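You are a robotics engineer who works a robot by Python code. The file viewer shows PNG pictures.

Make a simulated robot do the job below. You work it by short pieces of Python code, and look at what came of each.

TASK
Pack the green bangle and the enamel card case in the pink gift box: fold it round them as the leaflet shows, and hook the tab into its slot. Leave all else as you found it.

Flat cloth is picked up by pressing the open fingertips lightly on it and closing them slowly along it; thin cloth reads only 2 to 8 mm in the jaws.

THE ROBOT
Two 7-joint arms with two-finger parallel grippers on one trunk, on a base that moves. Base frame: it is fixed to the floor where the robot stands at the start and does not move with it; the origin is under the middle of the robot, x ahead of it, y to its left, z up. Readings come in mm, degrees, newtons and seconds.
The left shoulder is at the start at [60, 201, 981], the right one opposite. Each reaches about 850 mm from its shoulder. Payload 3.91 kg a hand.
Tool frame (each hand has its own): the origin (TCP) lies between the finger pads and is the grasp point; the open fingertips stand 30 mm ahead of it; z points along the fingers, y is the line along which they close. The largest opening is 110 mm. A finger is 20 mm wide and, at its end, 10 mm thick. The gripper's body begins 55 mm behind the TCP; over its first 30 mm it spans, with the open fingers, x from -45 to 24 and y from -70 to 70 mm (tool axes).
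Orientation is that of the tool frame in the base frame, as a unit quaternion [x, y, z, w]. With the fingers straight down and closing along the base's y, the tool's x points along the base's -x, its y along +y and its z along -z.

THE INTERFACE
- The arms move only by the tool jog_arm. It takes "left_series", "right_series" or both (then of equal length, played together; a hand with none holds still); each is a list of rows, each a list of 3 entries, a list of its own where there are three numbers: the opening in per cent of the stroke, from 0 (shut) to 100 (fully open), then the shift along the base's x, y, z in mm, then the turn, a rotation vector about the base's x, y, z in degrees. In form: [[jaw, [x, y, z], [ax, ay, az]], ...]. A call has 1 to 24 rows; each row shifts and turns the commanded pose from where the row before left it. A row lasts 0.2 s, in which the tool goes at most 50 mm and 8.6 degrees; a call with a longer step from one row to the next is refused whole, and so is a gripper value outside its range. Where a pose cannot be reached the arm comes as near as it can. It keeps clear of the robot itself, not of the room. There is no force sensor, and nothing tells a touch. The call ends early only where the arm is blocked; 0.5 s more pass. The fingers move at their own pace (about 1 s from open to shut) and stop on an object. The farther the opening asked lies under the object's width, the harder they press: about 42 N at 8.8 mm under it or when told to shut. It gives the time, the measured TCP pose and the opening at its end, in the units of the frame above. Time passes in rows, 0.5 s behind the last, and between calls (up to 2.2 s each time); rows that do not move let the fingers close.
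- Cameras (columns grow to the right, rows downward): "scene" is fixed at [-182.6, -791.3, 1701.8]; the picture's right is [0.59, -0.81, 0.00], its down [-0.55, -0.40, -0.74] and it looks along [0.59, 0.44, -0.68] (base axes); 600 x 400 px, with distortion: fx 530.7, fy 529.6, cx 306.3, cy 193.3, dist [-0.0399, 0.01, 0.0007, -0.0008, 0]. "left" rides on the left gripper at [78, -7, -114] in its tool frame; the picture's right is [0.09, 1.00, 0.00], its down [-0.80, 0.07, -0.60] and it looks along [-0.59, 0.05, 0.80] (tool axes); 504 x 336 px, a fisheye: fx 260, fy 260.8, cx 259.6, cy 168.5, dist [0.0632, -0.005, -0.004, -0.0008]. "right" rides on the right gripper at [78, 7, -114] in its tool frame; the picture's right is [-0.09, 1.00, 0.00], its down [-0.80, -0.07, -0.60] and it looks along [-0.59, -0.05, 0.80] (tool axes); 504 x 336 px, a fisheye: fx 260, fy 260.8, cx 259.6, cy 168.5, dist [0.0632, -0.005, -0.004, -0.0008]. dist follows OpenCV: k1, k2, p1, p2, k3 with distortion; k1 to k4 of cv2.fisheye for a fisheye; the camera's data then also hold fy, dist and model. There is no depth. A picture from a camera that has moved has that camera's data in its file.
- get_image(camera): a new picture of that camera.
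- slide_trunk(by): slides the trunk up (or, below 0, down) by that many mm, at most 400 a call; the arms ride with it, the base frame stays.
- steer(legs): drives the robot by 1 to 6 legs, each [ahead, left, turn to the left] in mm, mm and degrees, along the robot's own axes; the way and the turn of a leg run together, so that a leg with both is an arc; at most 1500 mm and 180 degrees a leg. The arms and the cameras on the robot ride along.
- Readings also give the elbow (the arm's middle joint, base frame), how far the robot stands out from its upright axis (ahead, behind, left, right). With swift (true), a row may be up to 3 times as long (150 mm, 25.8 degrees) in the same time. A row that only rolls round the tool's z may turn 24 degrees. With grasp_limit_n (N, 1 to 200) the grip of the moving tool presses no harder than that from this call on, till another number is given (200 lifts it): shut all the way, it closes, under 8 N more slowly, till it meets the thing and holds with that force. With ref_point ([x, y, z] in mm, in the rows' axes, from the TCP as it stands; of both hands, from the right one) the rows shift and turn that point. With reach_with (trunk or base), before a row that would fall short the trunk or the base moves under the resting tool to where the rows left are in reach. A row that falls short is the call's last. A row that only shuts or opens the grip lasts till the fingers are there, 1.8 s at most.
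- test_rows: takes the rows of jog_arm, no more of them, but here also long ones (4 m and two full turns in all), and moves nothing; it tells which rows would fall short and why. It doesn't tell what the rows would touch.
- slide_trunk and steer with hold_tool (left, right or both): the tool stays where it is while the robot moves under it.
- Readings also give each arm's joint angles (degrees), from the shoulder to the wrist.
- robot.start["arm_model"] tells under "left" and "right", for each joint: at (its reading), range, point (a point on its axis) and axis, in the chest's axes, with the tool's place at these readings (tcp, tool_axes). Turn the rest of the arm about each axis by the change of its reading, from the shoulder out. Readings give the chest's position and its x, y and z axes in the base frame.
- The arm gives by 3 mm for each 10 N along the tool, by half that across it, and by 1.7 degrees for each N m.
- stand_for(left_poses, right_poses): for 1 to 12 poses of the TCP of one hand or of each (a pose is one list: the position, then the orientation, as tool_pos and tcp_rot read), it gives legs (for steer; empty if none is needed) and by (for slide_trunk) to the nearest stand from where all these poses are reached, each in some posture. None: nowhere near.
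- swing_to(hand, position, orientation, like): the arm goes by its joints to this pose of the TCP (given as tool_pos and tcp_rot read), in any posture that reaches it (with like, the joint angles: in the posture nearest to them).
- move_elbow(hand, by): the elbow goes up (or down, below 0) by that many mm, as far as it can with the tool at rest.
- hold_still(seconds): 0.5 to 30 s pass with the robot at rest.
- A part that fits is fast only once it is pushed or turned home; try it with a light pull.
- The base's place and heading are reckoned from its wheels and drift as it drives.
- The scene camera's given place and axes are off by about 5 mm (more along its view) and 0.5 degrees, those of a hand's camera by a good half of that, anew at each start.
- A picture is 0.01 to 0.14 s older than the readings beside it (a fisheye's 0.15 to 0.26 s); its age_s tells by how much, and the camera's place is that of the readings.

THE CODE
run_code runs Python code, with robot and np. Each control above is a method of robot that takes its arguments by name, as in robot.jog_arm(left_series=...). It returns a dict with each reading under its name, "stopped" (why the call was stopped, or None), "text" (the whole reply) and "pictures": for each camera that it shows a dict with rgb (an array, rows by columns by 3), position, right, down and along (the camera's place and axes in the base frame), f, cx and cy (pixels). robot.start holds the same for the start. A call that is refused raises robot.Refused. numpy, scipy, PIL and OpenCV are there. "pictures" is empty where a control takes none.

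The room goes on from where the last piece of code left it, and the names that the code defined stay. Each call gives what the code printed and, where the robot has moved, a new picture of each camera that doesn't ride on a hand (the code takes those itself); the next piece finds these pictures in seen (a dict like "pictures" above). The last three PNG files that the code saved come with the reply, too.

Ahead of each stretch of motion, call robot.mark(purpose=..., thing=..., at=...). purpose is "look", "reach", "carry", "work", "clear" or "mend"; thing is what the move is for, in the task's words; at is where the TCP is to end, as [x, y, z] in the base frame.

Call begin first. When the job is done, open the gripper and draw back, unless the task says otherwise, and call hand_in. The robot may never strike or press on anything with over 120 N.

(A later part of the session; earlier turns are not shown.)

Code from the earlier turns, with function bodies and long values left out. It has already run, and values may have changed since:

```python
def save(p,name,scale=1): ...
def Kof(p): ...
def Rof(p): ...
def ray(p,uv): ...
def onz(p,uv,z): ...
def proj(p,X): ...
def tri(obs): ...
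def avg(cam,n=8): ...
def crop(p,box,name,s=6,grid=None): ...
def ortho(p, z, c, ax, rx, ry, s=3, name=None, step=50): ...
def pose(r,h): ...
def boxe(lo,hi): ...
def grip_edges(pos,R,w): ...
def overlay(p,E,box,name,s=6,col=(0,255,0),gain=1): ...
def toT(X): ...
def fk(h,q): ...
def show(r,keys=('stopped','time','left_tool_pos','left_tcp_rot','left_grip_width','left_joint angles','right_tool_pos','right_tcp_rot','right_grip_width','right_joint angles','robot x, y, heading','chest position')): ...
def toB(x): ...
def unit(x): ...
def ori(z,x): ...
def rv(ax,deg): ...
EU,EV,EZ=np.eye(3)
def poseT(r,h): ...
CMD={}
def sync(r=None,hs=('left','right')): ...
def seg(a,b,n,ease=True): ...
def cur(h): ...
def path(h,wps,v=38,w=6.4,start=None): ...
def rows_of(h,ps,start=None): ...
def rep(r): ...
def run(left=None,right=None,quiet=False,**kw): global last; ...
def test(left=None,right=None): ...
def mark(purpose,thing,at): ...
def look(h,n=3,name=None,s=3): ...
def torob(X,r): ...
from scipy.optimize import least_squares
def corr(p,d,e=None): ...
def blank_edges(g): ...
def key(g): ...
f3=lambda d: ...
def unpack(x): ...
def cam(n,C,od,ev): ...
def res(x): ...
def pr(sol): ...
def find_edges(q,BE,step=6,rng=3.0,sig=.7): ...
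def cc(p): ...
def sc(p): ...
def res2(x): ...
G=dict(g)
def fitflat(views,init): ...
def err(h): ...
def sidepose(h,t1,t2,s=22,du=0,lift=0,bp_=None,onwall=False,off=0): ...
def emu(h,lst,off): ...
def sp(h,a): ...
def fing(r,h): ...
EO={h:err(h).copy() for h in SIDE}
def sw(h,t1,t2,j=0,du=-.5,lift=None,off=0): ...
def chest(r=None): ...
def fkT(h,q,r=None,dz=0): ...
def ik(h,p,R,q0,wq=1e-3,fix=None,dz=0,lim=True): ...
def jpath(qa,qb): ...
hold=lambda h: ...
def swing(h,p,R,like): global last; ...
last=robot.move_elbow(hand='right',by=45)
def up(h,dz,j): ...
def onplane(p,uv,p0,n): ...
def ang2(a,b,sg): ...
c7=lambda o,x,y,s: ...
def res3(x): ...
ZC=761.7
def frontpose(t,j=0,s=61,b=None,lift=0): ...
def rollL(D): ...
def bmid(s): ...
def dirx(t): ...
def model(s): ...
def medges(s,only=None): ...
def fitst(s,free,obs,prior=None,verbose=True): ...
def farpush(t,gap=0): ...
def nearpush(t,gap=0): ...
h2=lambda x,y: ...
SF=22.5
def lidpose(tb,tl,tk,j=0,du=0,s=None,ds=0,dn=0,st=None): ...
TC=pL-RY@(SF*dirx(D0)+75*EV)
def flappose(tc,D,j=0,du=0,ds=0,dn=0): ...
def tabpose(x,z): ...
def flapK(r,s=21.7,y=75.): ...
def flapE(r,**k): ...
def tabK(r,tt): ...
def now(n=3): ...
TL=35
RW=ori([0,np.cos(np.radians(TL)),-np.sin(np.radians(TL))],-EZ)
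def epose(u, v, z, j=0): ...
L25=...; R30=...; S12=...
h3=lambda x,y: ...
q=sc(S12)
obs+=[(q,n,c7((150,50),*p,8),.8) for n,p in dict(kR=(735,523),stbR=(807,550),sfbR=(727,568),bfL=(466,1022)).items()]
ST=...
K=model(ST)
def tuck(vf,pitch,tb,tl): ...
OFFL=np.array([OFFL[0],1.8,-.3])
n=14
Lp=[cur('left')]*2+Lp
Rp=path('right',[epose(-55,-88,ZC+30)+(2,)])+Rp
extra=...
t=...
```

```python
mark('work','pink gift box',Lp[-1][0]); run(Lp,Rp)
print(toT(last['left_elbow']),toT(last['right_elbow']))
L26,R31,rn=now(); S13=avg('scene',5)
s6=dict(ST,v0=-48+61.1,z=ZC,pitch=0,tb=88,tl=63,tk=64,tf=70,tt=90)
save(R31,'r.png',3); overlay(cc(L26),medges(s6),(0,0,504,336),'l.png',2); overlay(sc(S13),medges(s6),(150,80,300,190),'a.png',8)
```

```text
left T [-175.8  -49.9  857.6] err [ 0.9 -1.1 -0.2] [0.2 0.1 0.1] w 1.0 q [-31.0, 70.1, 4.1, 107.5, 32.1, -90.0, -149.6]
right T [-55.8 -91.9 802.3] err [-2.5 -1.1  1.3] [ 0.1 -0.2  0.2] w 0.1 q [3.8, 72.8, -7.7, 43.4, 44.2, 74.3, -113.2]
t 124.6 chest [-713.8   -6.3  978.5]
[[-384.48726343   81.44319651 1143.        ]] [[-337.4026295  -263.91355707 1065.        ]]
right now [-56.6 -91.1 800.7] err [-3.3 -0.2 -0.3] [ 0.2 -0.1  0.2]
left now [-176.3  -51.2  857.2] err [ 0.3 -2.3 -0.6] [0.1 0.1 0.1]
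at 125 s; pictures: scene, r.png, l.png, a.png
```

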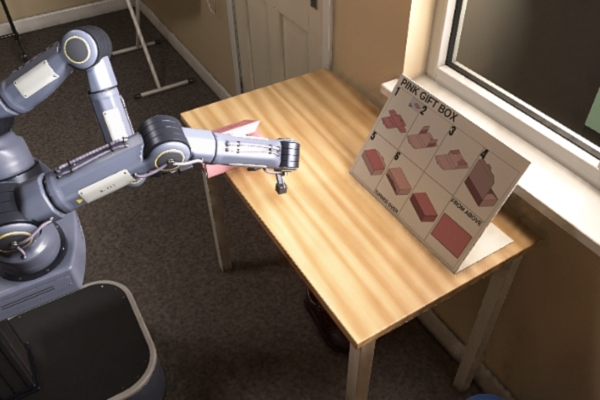

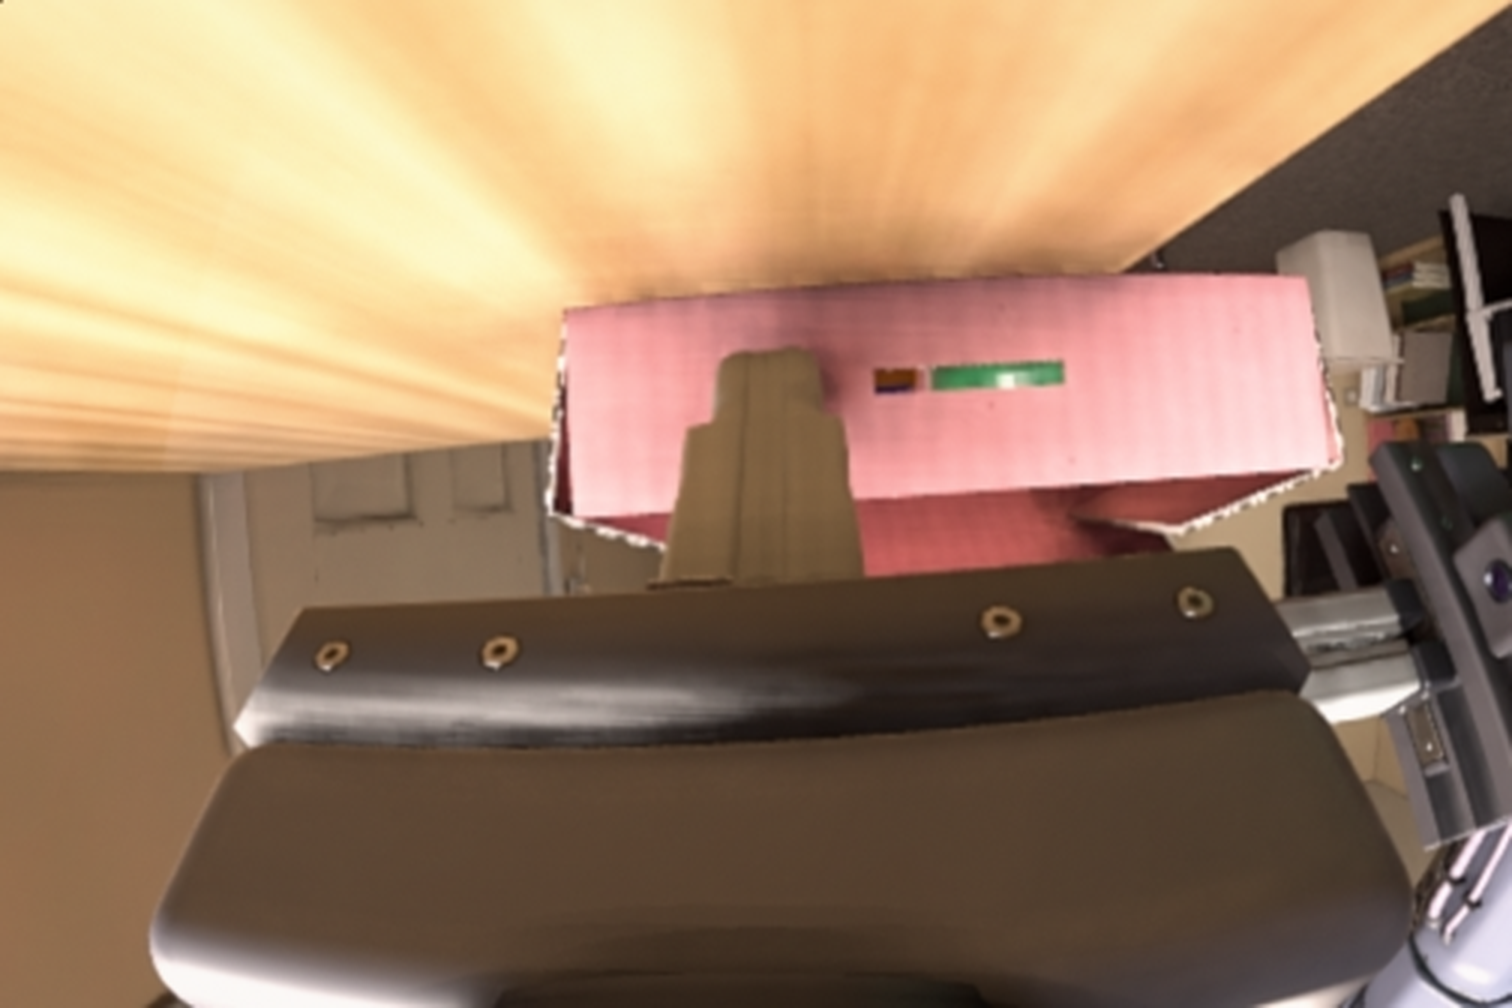

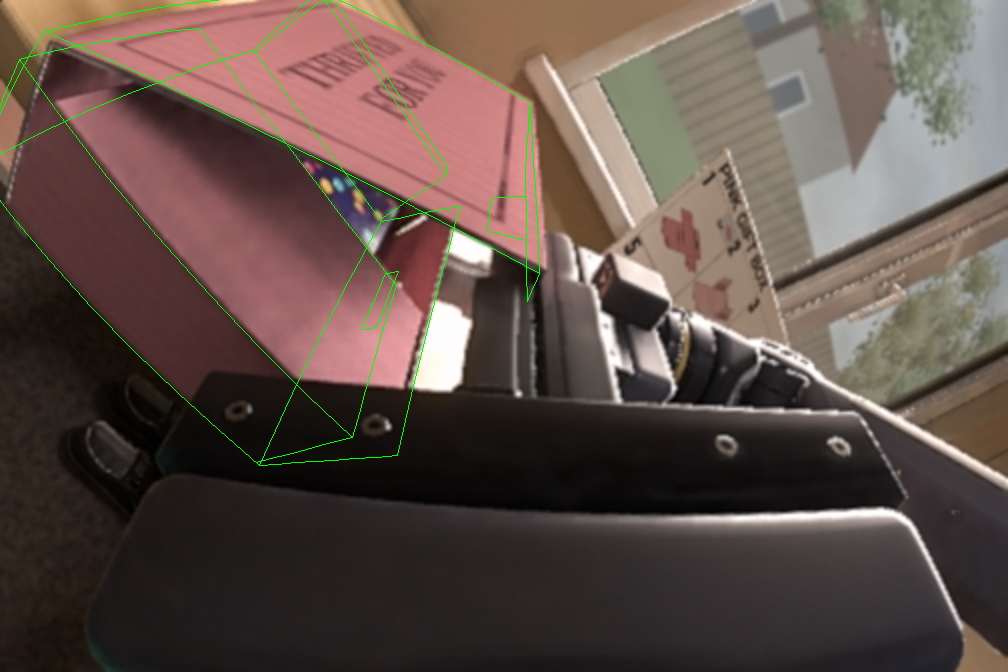

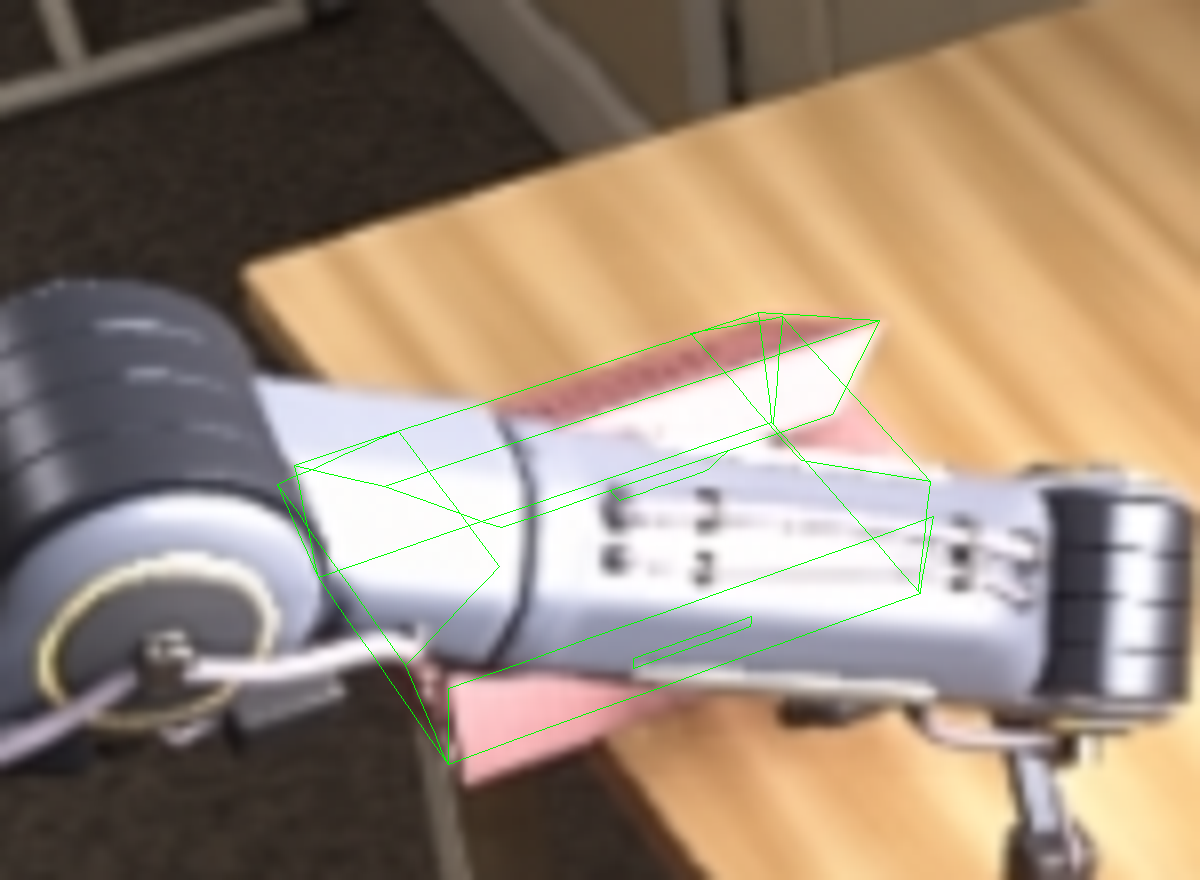

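```python
L27,R32,rn=now()
S14=avg('scene',8)
save(L27,'L27.png',3); save(R32,'R32.png',3)
crop(S14,(220,120,400,260),'S14.png',7)
print(last['text'])
```

```text
right now [-56.6 -91.1 800.7] err [-3.3 -0.2 -0.3] [ 0.2 -0.1  0.2]
left now [-176.3  -51.2  857.2] err [ 0.3 -2.3 -0.6] [0.1 0.1 0.1]
time: 124.6
left_tool_pos: [563.7, 84.7, 857.6]
left_tcp_rot: [0.681, 0.193, 0.549, 0.445]
left_grip_width: 1.0
left_joint angles: [-31.0, 70.1, 4.1, 107.5, 32.1, -90.0, -149.6]
left_elbow: [422.9, 287.2, 1143.0]
right_tool_pos: [657.7, -0.8, 802.3]
right_tcp_rot: [-0.491, 0.738, 0.255, 0.386]
right_grip_width: 0.1
right_joint angles: [3.8, 72.8, -7.7, 43.4, 44.2, 74.3, -113.2]
right_elbow: [331.3, -49.1, 1065.0]
left joints allow a turn about the tool's z of: [60.0, -360.0]
right joints allow a turn about the tool's z of: [290.0, -60.0]
trunk travel left (down, up): [-422.0, 168.0]
robot x, y, heading: [83.7, 338.4, -22.8]
stands out: [717.0, 287.0, 296.0, 316.0]
chest position: [85.5, 335.1, 978.5]
chest axes: [[0.9204, -0.3911, -0.0027], [0.3911, 0.9204, 0.0008], [0.0022, -0.0018, 1.0]]
at 125 s; pictures: L27.png, R32.png, S14.png
```

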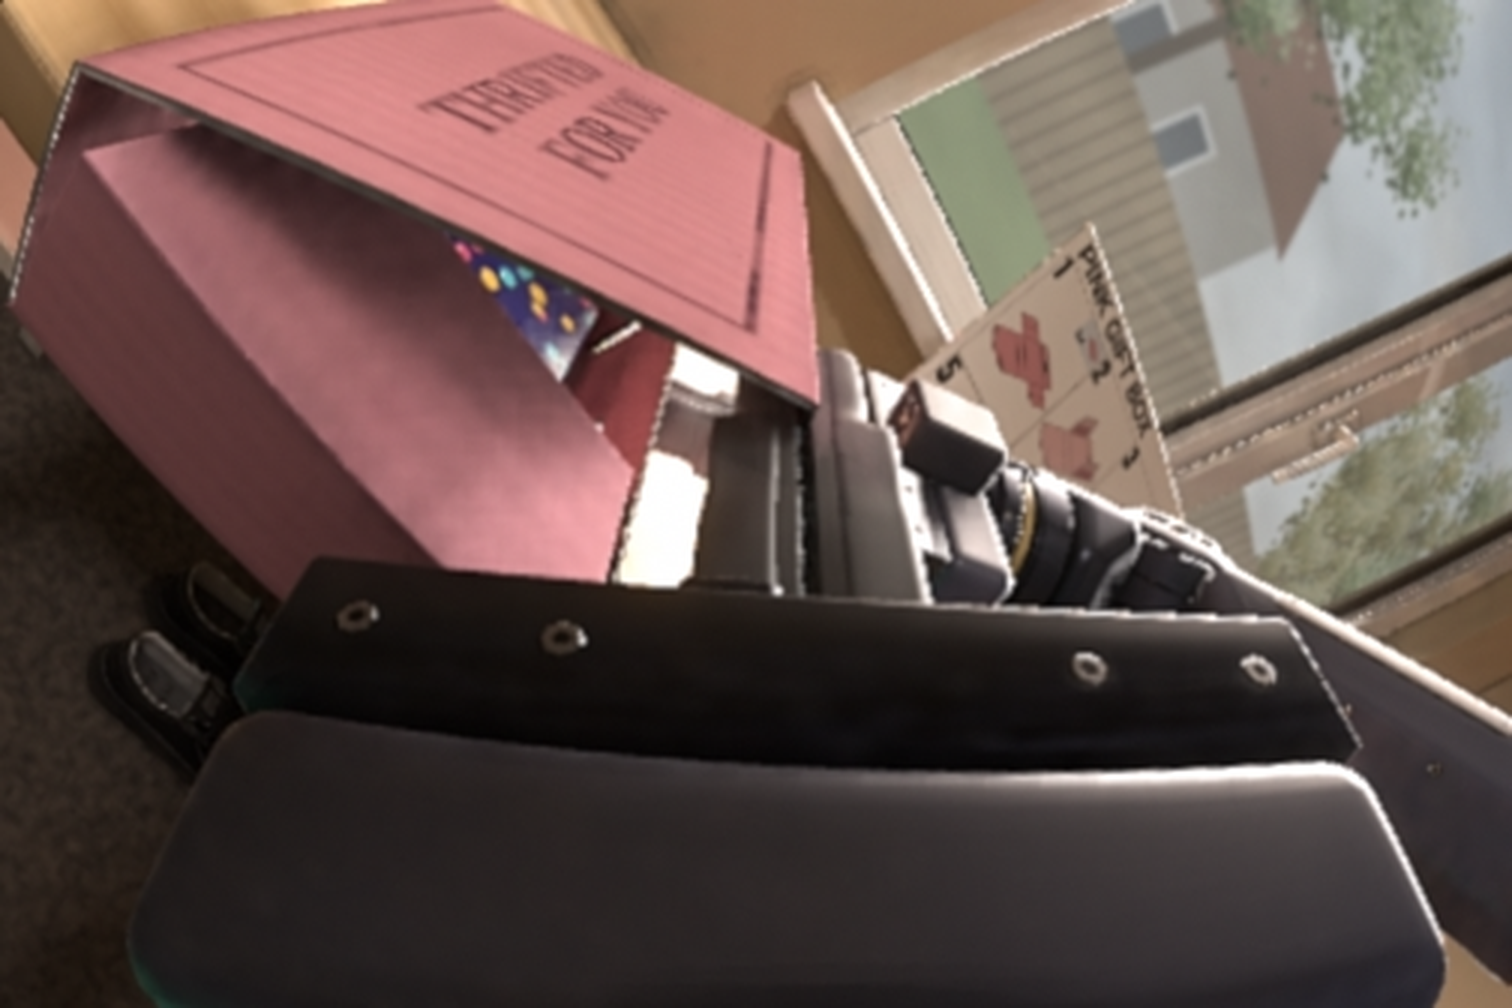

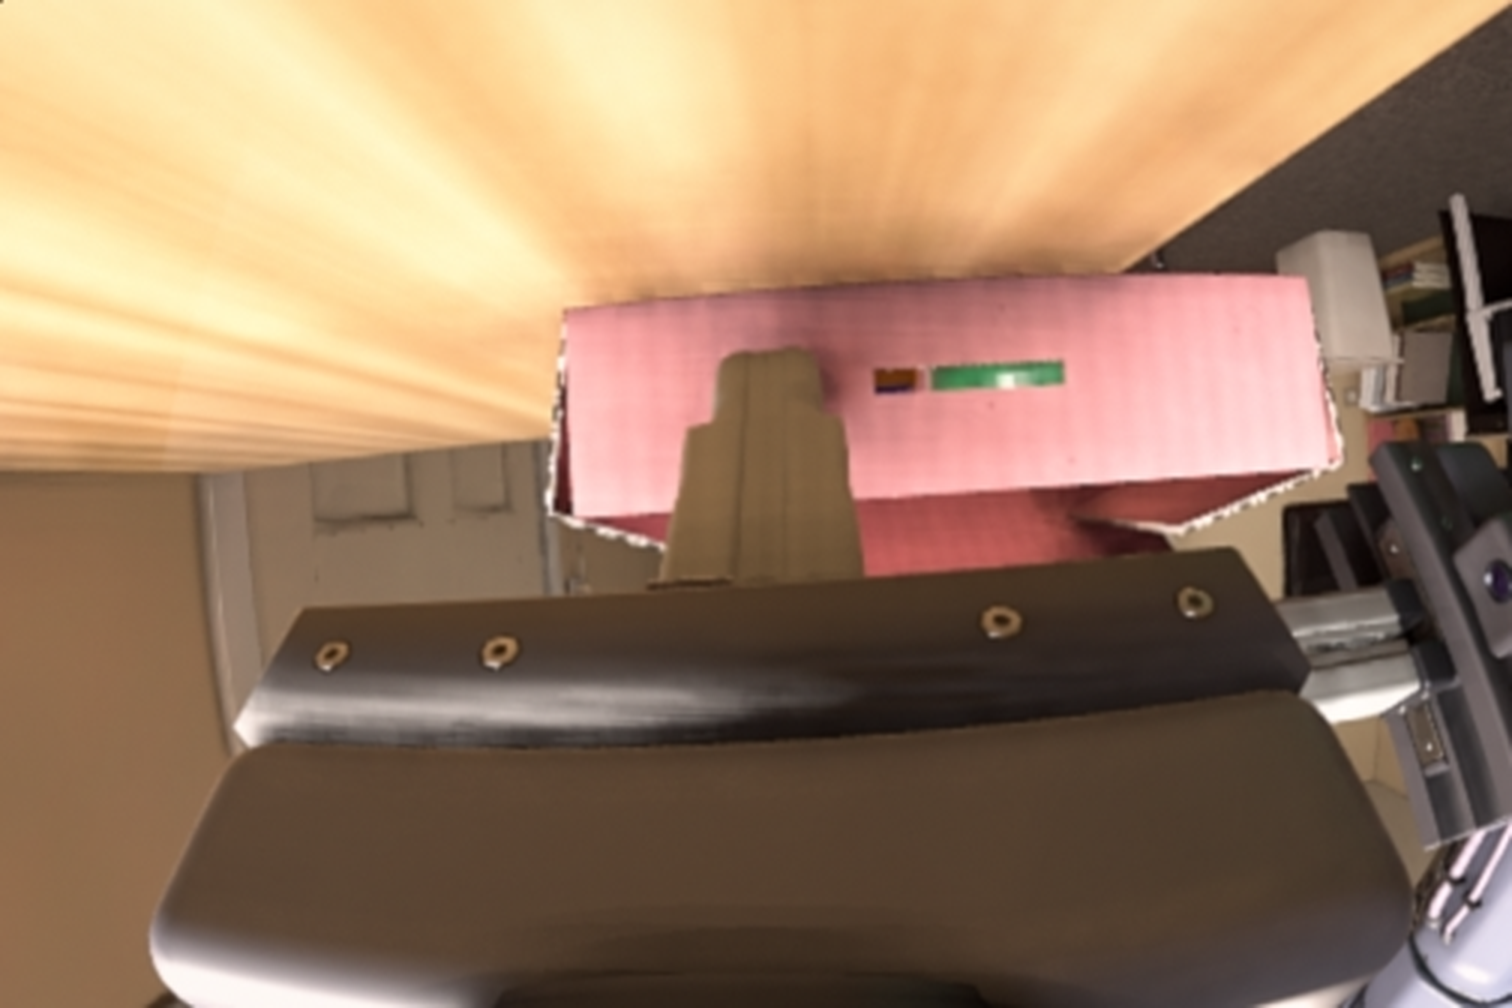

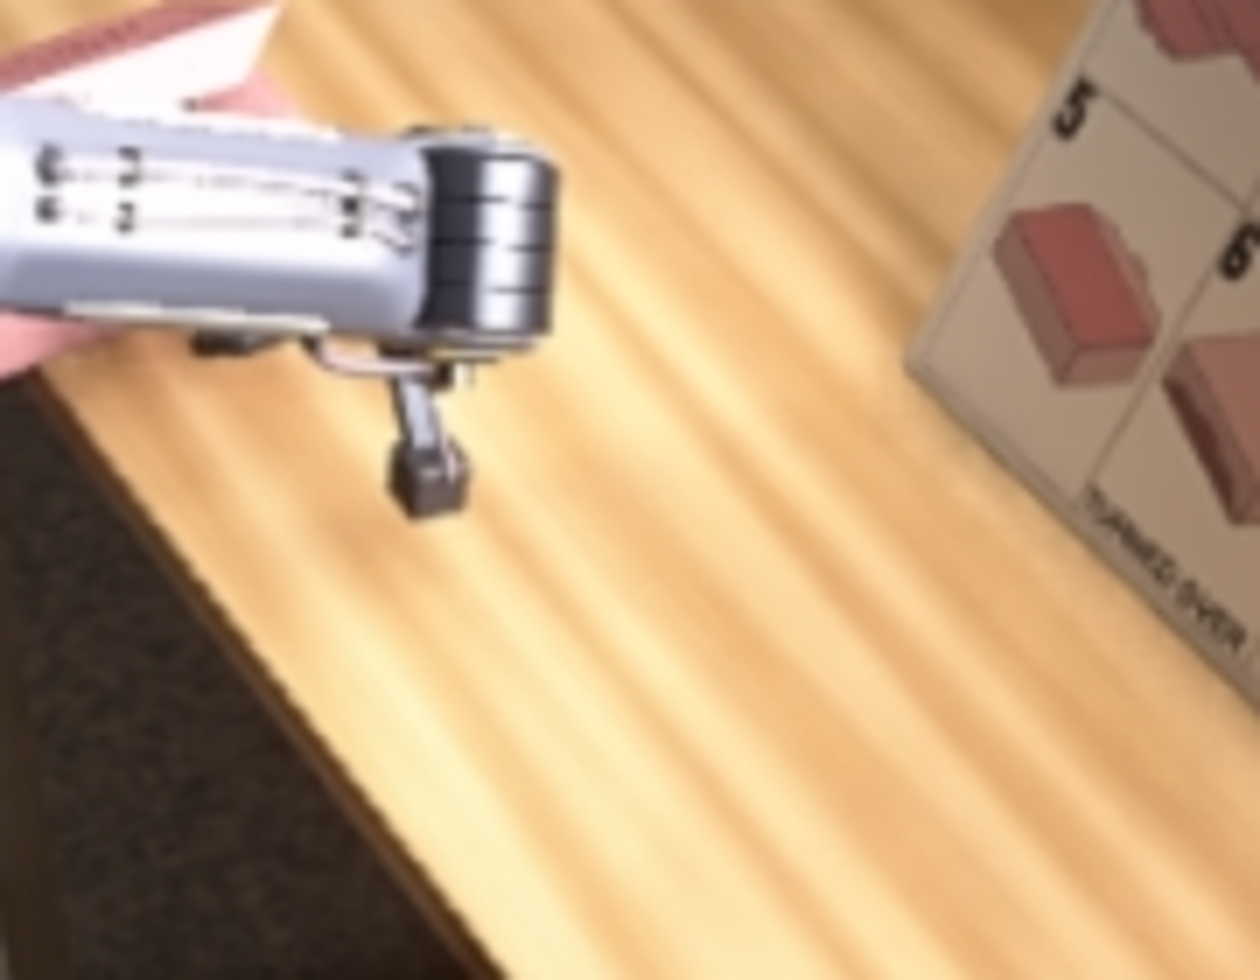

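```python
cl,cr=cc(L27),cc(R32)
obs=[(cl,'kL',h3(78,65),1),(cl,'bbL',h3(10,305),2),(cl,'stbL',h3(86,155),1),(cl,'lL',h3(816,403),1),(cl,'lR',h3(799,153),1),(cl,'ftR',h3(676,343),1),(cl,'sffL',h3(633,468),2),
(cr,'bfR',h3(566,310),1),(cr,'bfL',h3(1305,277),1),(cr,'ftR',h3(574,516),1),(cr,'ftL',h3(1328,463),2),(cr,'stfR',h3(551,512),1),(cr,'stfL',h3(1340,462),1),(cr,'sffL',h3(1177,530),1),
(cr,'s0R',h3(874,369),1),(cr,'s1R',h3(875,395),1),(cr,'s0L',h3(1063,360),1),(cr,'s1L',h3(1064,385),1)]
s0=dict(ST,v0=0,z=ZC,pitch=0,tf=90,tb=78,tl=72,tk=65)
S1=fitst(s0,['u0','v0','yaw','z','pitch','tf','sl','fl','sr','tb','tl'],obs,prior=dict(u0=10,v0=10,z=3,pitch=4))
K=model(S1)
for k in ['bfL','bfR','ftL','ftR','kL','lL','lR','s0L','s1L','stfL','stfR','sffL','sffR']: print(k,K[k].round(1))
FK=flapK(rn)
for k in FK: print(k,FK[k].round(1))
overlay(cl,medges(S1)+fing(rn,'right'),(0,0,504,336),'o1.png',3)
overlay(cr,medges(S1)+fing(rn,'right')+fing(rn,'left'),(0,0,504,336),'o2.png',3)
save(S14,'S14.png',2)
```

```text
{'u0': (-100.4, 0.3), 'v0': (-0.2, 0.5), 'yaw': (89.1, 0.2), 'z': (760.5, 0.3), 'pitch': (0.1, 0.2), 'tf': (83.2, 1.3), 'sl': (81.9, 0.6), 'fl': (77.7, 1.1), 'sr': (83.1, 1.0), 'tb': (75.9, 0.7), 'tl': (72.9, 0.7)} res [-1.7  0.4 -1.1 -0.8 -0.4 -2.   0.4  0.1  0.6  0.8  7.2 -9.2 -0.6  0.5 -1.7 -0.7  0.4 -0.6 -2.8  1.   1.8  0.4 -0.   0.5  0.4 -1.1  0.   0.3 -0.9 -2.  -0.4
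 -0.9  2.1 -2.3  3.  -1.2]
bfL [-192.5  -59.8  760.3]
bfR [-10.2 -62.8 760.3]
ftL [-192.6  -65.6  808.2]
ftR [-10.3 -68.6 808.2]
kL [-190.3   74.2  808.4]
lL [-192.1  -32.   872.4]
lR [ -9.8 -34.9 872.4]
s0L [-123.9  -63.2  779.2]
s1L [-123.9  -64.   785.7]
stfL [-199.1  -58.3  806.7]
stfR [ -4.6 -61.5 806.9]
sffL [-156.5  -44.9  822.5]
sffR [-47.4 -46.7 820.9]
lL [-192.4  -33.4  869.7]
lR [-10.2 -34.  869.3]
tL [-162.3  -55.1  854.5]
tR [-40.5 -55.5 854.2]
tbL [-123.1  -55.2  854.4]
tbR [-79.7 -55.3 854.3]
ttL [-117.6  -66.9  846.2]
ttR [-85.2 -67.  846.1]
tb [-101.4  -55.3  854.3]
l [-101.3  -33.7  869.5]
at 125 s; pictures: o1.png, o2.png, S14.png
```

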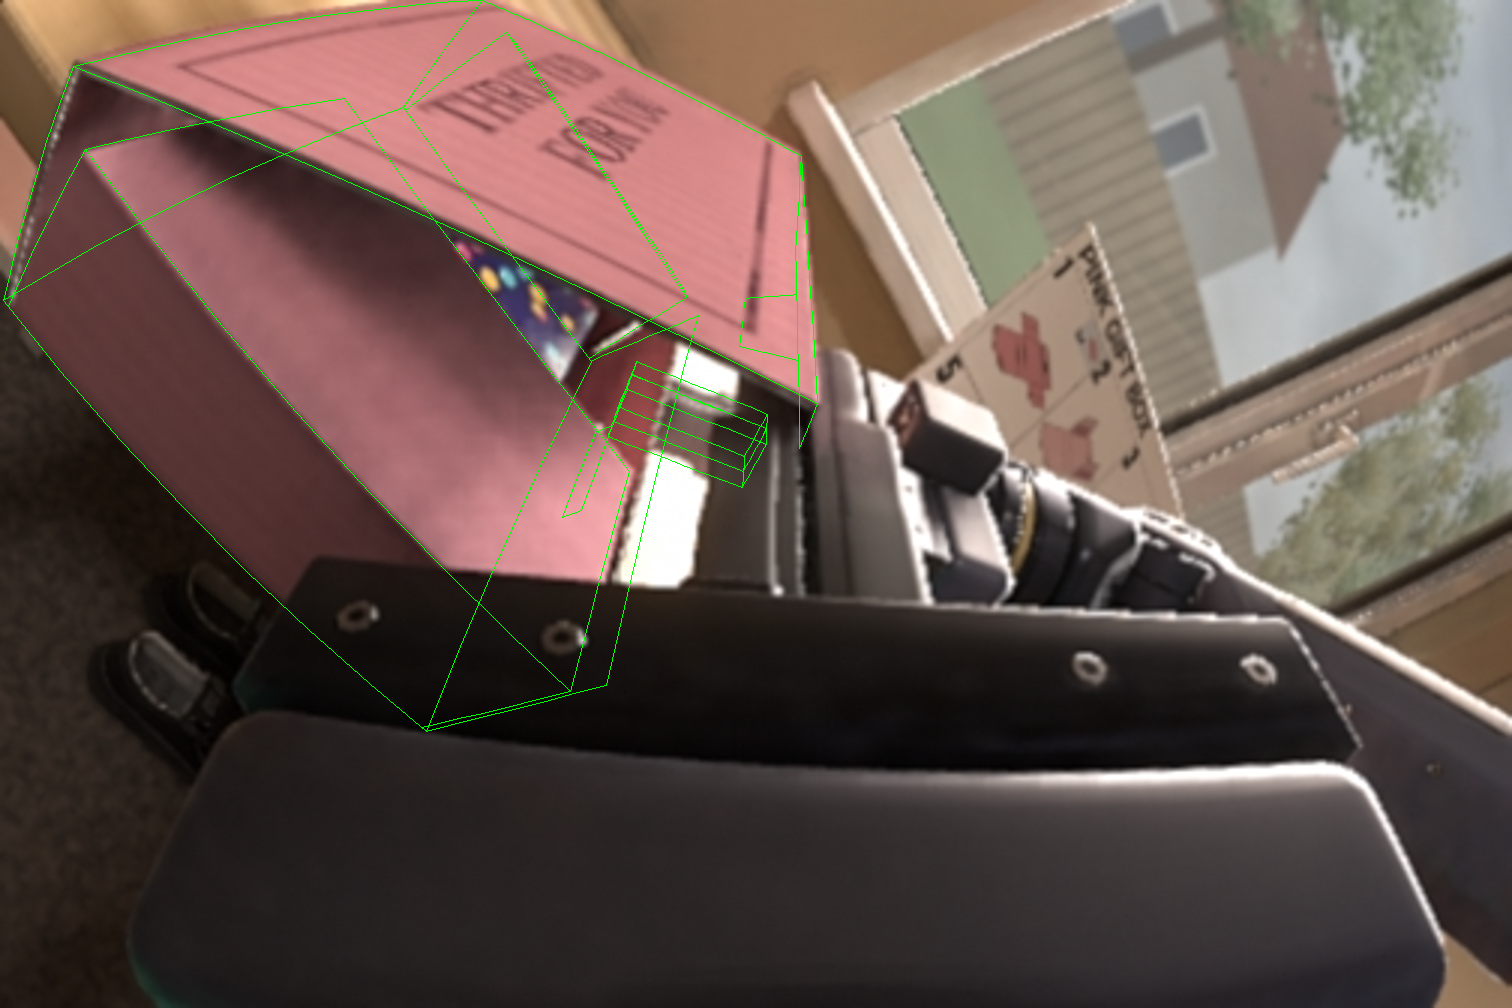

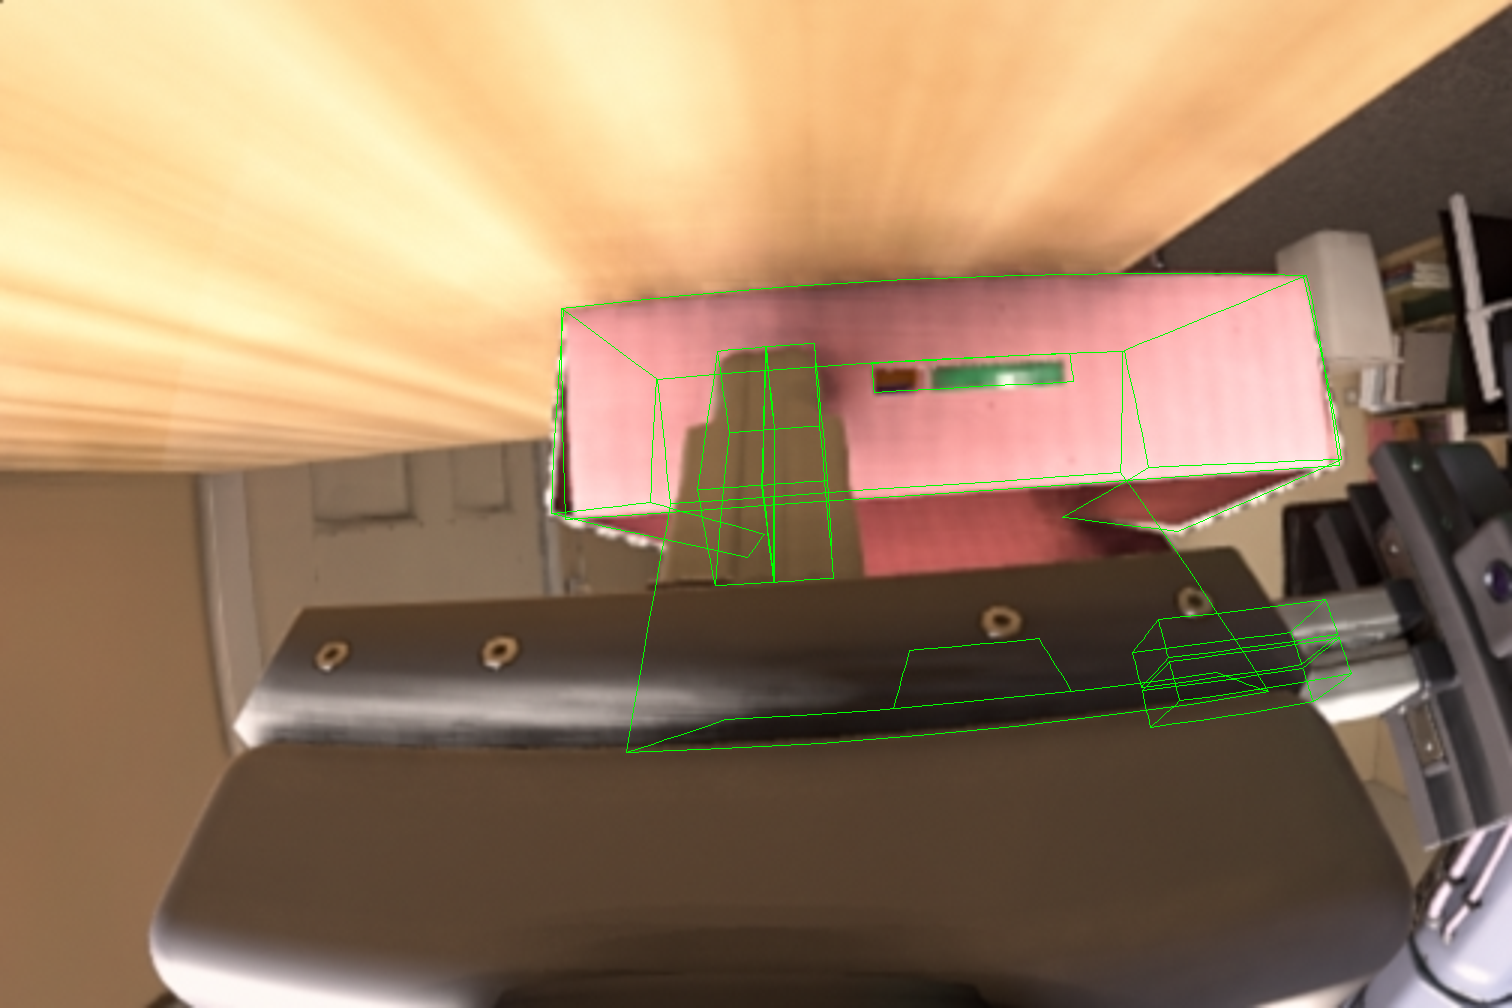

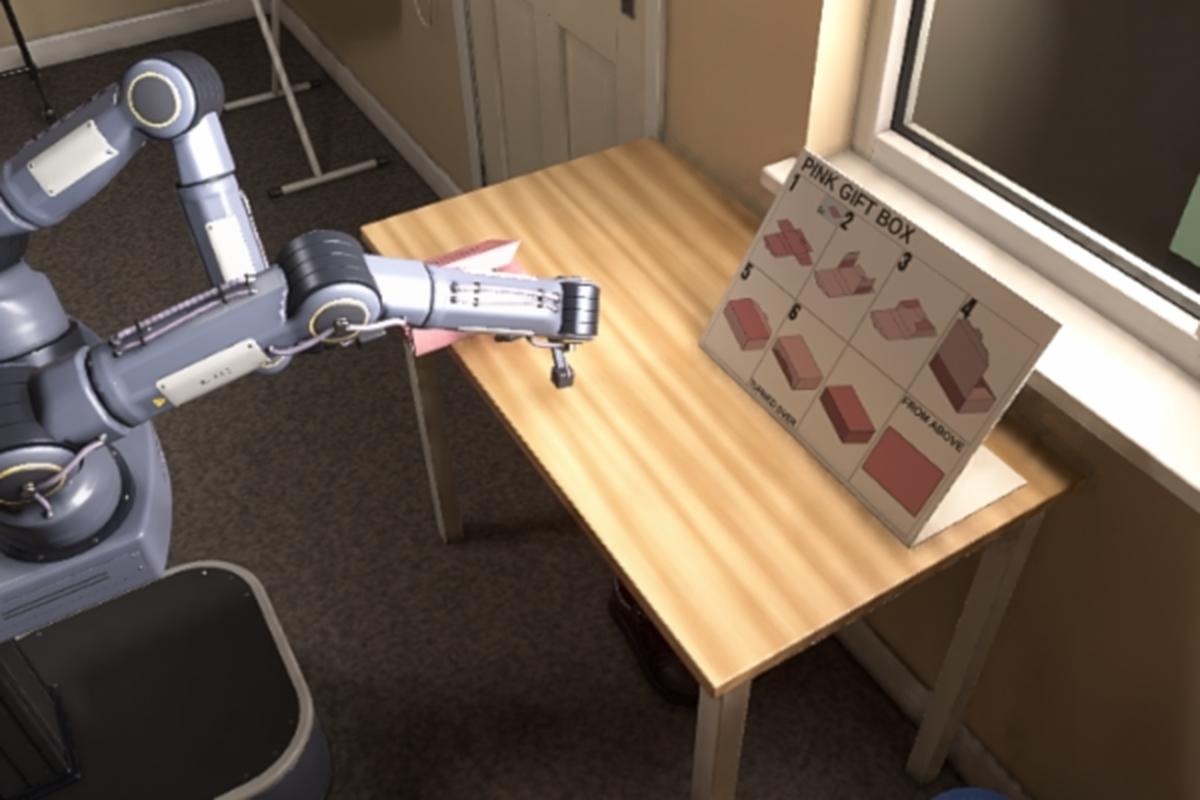

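```python
def fitst2(s,free,obs,lines=(),prior=None,verbose=True):
    sig=dict(u0=4,v0=4,yaw=2,z=1,pitch=2); sig.update(prior or {})
    def f(x):
        K=model(dict(s,**dict(zip(free,x)))); o=[(proj(q,[toB(K[n])])[0]-np.array(uv))/w_ for q,n,uv,w_ in obs]
        for q,a,b,uv,w_ in lines:
            P=proj(q,np.linspace(toB(K[a]),toB(K[b]),41)); i=min(39,int(np.argmin(np.linalg.norm(P-uv,axis=1)))); d=unit(P[i+1]-P[i]); e=np.array(uv)-P[i]
            o.append([(d[0]*e[1]-d[1]*e[0])/w_])
        return np.r_[np.concatenate(o),[(v-s[k])/sig.get(k,30) for k,v in zip(free,x)]]
    r=least_squares(f,[s[k] for k in free]); sd=np.sqrt(np.diag(np.linalg.inv(r.jac.T@r.jac)))
    if verbose: print({k:(round(v,1),round(e,1)) for k,v,e in zip(free,r.x,sd)},'res',r.fun[:2*len(obs)+len(lines)].round(1))
    return dict(s,**dict(zip(free,r.x)))
obs=[o for o in obs if not (o[0] is cl and o[1]=='ftR') and o[1][:2] not in('s0','s1')]
lines=[(cl,'ftL','ftR',h3(674,350),1),(cl,'ftL','ftR',h3(613,575),1)]
S1=fitst2(S1,['u0','v0','yaw','z','pitch','tf','sl','fl','sr','tb','tl'],obs,lines,prior=dict(u0=10,v0=10,z=3,pitch=4))
K=model(S1)
for k in ['bfL','bfR','ftL','ftR','kL','lL','lR','s0L','s1L','stfL','stfR','sffL','sffR']: print(k,K[k].round(1))
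# slot corners on the wall plane
def hitplane(q,px,p0,n):
    from scipy.optimize import least_squares as ls
    a=unit(np.cross(n,EZ)) if abs(n[2])<.9 else EU; b=np.cross(n,a)
    r=ls(lambda x:proj(q,[toB(p0+x[0]*a+x[1]*b)])[0]-px,[0,0]); return p0+r.x[0]*a+r.x[1]*b
n=unit(np.cross(K['bfL']-K['bfR'],K['ftR']-K['bfR'])); p0=(K['bfL']+K['bfR'])/2
for px in [(874,369),(875,395),(1063,360),(1064,385)]: print((hitplane(cr,h3(*px),p0,n)-p0).round(1))
overlay(cr,medges(S1),(170,80,460,200),'o2.png',5)
crop(R32,(280,110,365,140),'slot.png',14)
```

```text
{'u0': (-100.3, 0.3), 'v0': (-0.2, 0.5), 'yaw': (89.4, 0.3), 'z': (760.6, 0.3), 'pitch': (0.3, 0.3), 'tf': (90.7, 1.0), 'sl': (81.8, 0.6), 'fl': (78.0, 1.2), 'sr': (83.4, 1.0), 'tb': (75.3, 0.7), 'tl': (73.5, 0.7)} res [-1.8  0.4 -0.9 -0.5  0.1 -1.1  0.6  0.3  0.2  0.3 -0.4  0.7 -2.1 -0.5  0.3 -0.8 -0.5  1.1 -0.7  0.7 -0.   0.6  0.6 -1.1 -0.   0.3 -0.2  0.1]
bfL [-192.1  -60.3  760.4]
bfR [ -9.8 -62.3 760.4]
ftL [-192.1  -59.9  808.5]
ftR [ -9.8 -61.9 808.5]
kL [-190.6   74.1  808.6]
lL [-191.8  -32.3  872.3]
lR [ -9.5 -34.3 872.3]
s0L [-123.5  -60.9  779.4]
s1L [-123.5  -60.8  785.9]
stfL [-198.8  -59.   806.7]
stfR [ -4.5 -61.1 806.9]
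sffL [-156.2  -45.4  822.4]
sffR [-47.4 -46.5 820.7]
[21.3 -0.1 19.8]
[21.5 -0.1 25.6]
[-22.1   0.4  20. ]
[-21.8   0.4  25.7]
at 125 s; pictures: o2.png, slot.png
```

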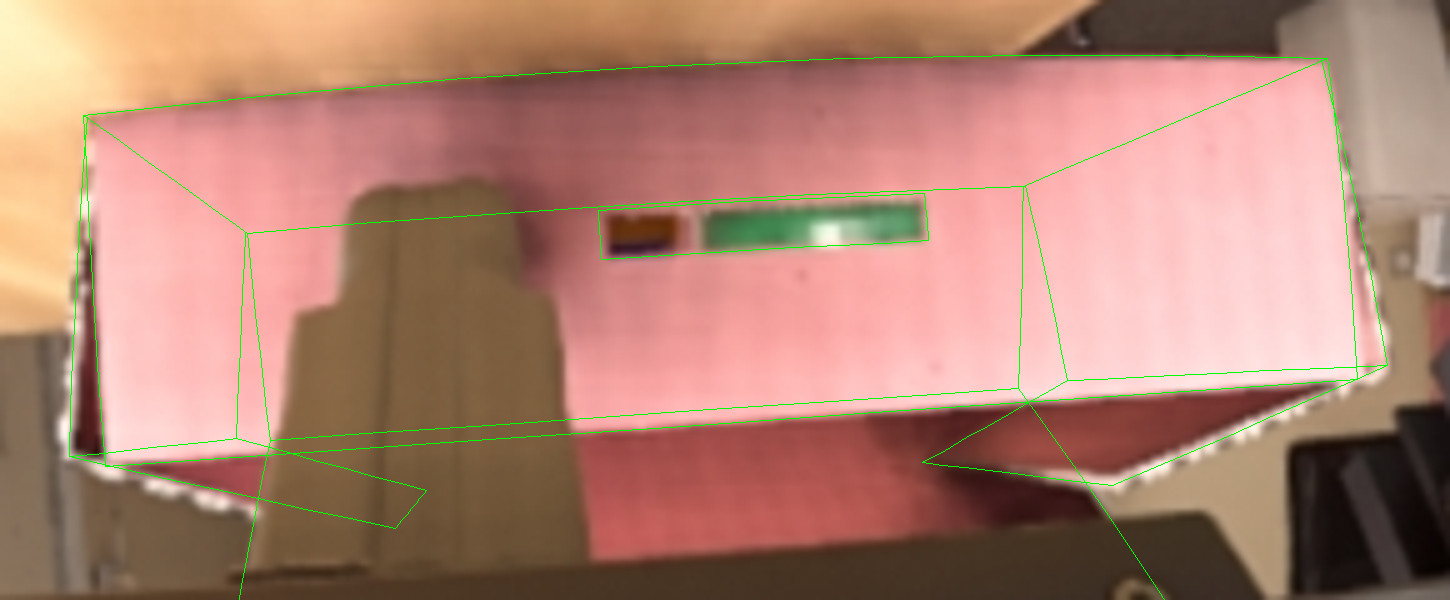

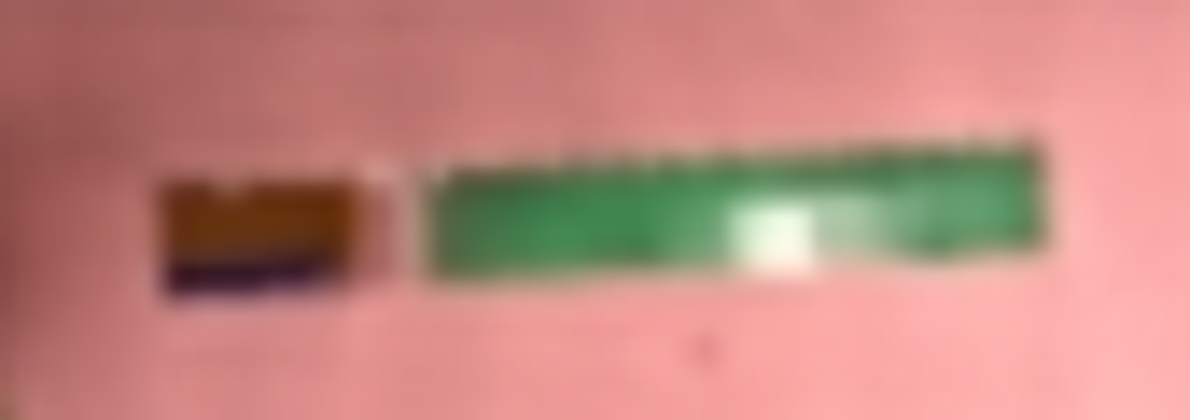

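```python
pL,RL=poseT(rn,'left')
def ff(x):
    s,y,n,rot=x
    out=[]
    for yy,px in ((91.1,h3(816,403)),(-91.1,h3(799,153))):
        out+=list(proj(cl,[toB(pL+RL@np.array([s+rot*yy/91.1,n,y-yy]))])[0]-px)
    return np.r_[out,(y-75)/3,n/1.,rot/1.]
r_=least_squares(ff,[21.7,75,0,0]); print(r_.x.round(2),r_.fun.round(2))
for k in ('lL','lR'): print(k,(RL.T@(K[k]-pL)).round(1))
overlay(cl,flapE(rn)+fing(rn,'left'),(190,30,330,220),'o1.png',6,gain=1.6)
overlay(cl,[],(190,30,330,220),'o1b.png',6,gain=1.8)
overlay(cr,fing(rn,'left'),(400,160,504,260),'o2.png',8,gain=1.2)
print(SF, CMD['left'][0], flappose(tuck(-48,0,88,63)+OFFL,215)[0], tuck(-48,0,88,63), CMD['right'][0], epose(-55,-62,ZC+30)[0])
```

```text
[24.1  75.15  1.16  0.35] [-0.04  0.08 -1.11 -0.3   0.05  1.16  0.35]
lL [ 24.1   1.5 -15.5]
lR [ 23.2   2.6 166.7]
22.5 [-176.66798309  -48.8560736   857.7939582 ] [-176.66798309  -48.8560736   857.7939582 ] [-101.2         -32.61810253  870.99942802] [-53.3        -90.85735979 800.96151826] [-53.3        -93.13825276 800.96151826]
at 125 s; pictures: o1.png, o1b.png, o2.png
```

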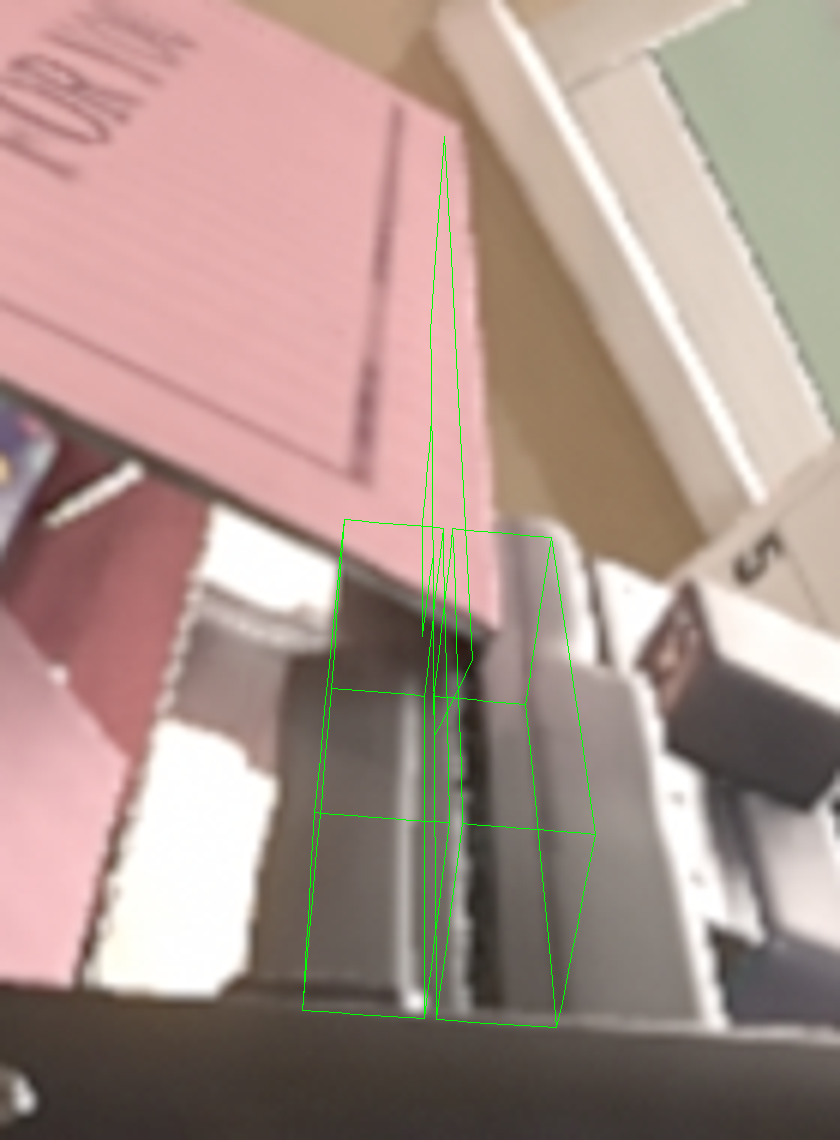

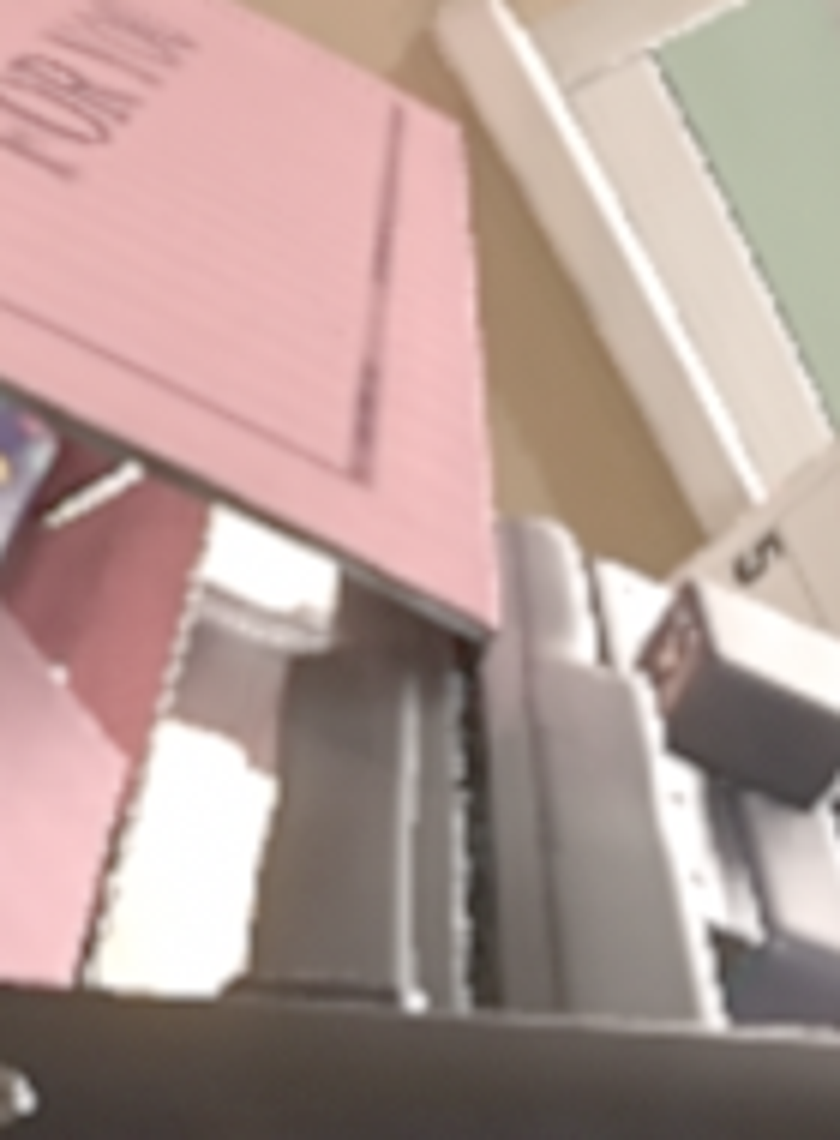

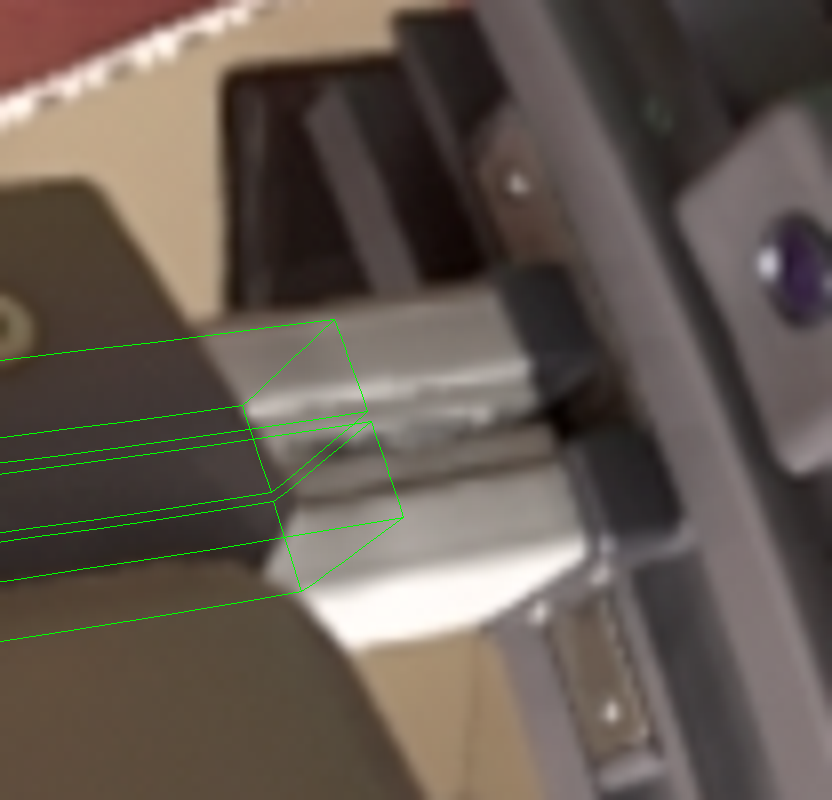

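```python
ST=S1
pl0,Rl0,_=cur('left')
eL=poseT(rn,'left')[0]-pl0
tgt=np.array([pl0[0],-78.1-eL[1],819.8-eL[2]])
mid=(pl0+tgt)/2+np.array([0,-1.8,1.2])
Lp=path('left',[(mid,None,None,2),(tgt,None,None,3)])
t=robot.test_rows(left_series=rows_of('left',Lp))['text']; print(t)
if 'short' not in t or 'none' in t.lower() or 'no row' in t.lower():
    pass
print(eL,tgt)
```

```text
every row is in reach
[ 0.31958036 -2.32320956 -0.59324871] [-176.66798309  -75.77679044  820.39324871]
at 125 s; pictures: scene
```

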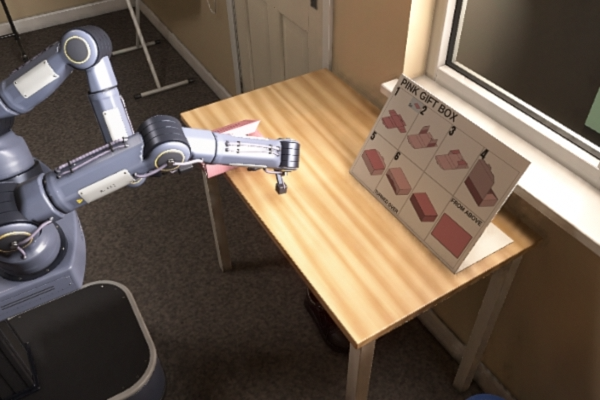

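```python
mark('work','lid of the pink gift box',tgt)
r=run(Lp,None)
L28,R33,rn=now()
save(L28,'L28.png',3); save(R33,'R33.png',3)
```

```text
left T [-176.4  -76.6  820.6] err [ 0.3 -0.8  0.2] [-0.   0.1  0.3] w 1.0 q [-32.1, 77.8, 4.8, 100.6, 32.8, -91.1, -149.9]
right T [-55.6 -92.  802.5] err [-2.3 -1.2  1.5] [ 0.1 -0.2  0.2] w 0.1 q [3.8, 72.7, -7.7, 43.5, 44.2, 74.2, -113.2]
t 126.0 chest [-714.2   -6.7  977.9]
right now [-56.3 -91.1 800.9] err [-3.  -0.3 -0.1] [ 0.2 -0.2  0.1]
left now [-176.7  -77.2  820.2] err [-0.1 -1.4 -0.2] [0.1 0.1 0.2]
at 126 s; pictures: scene, L28.png, R33.png
```

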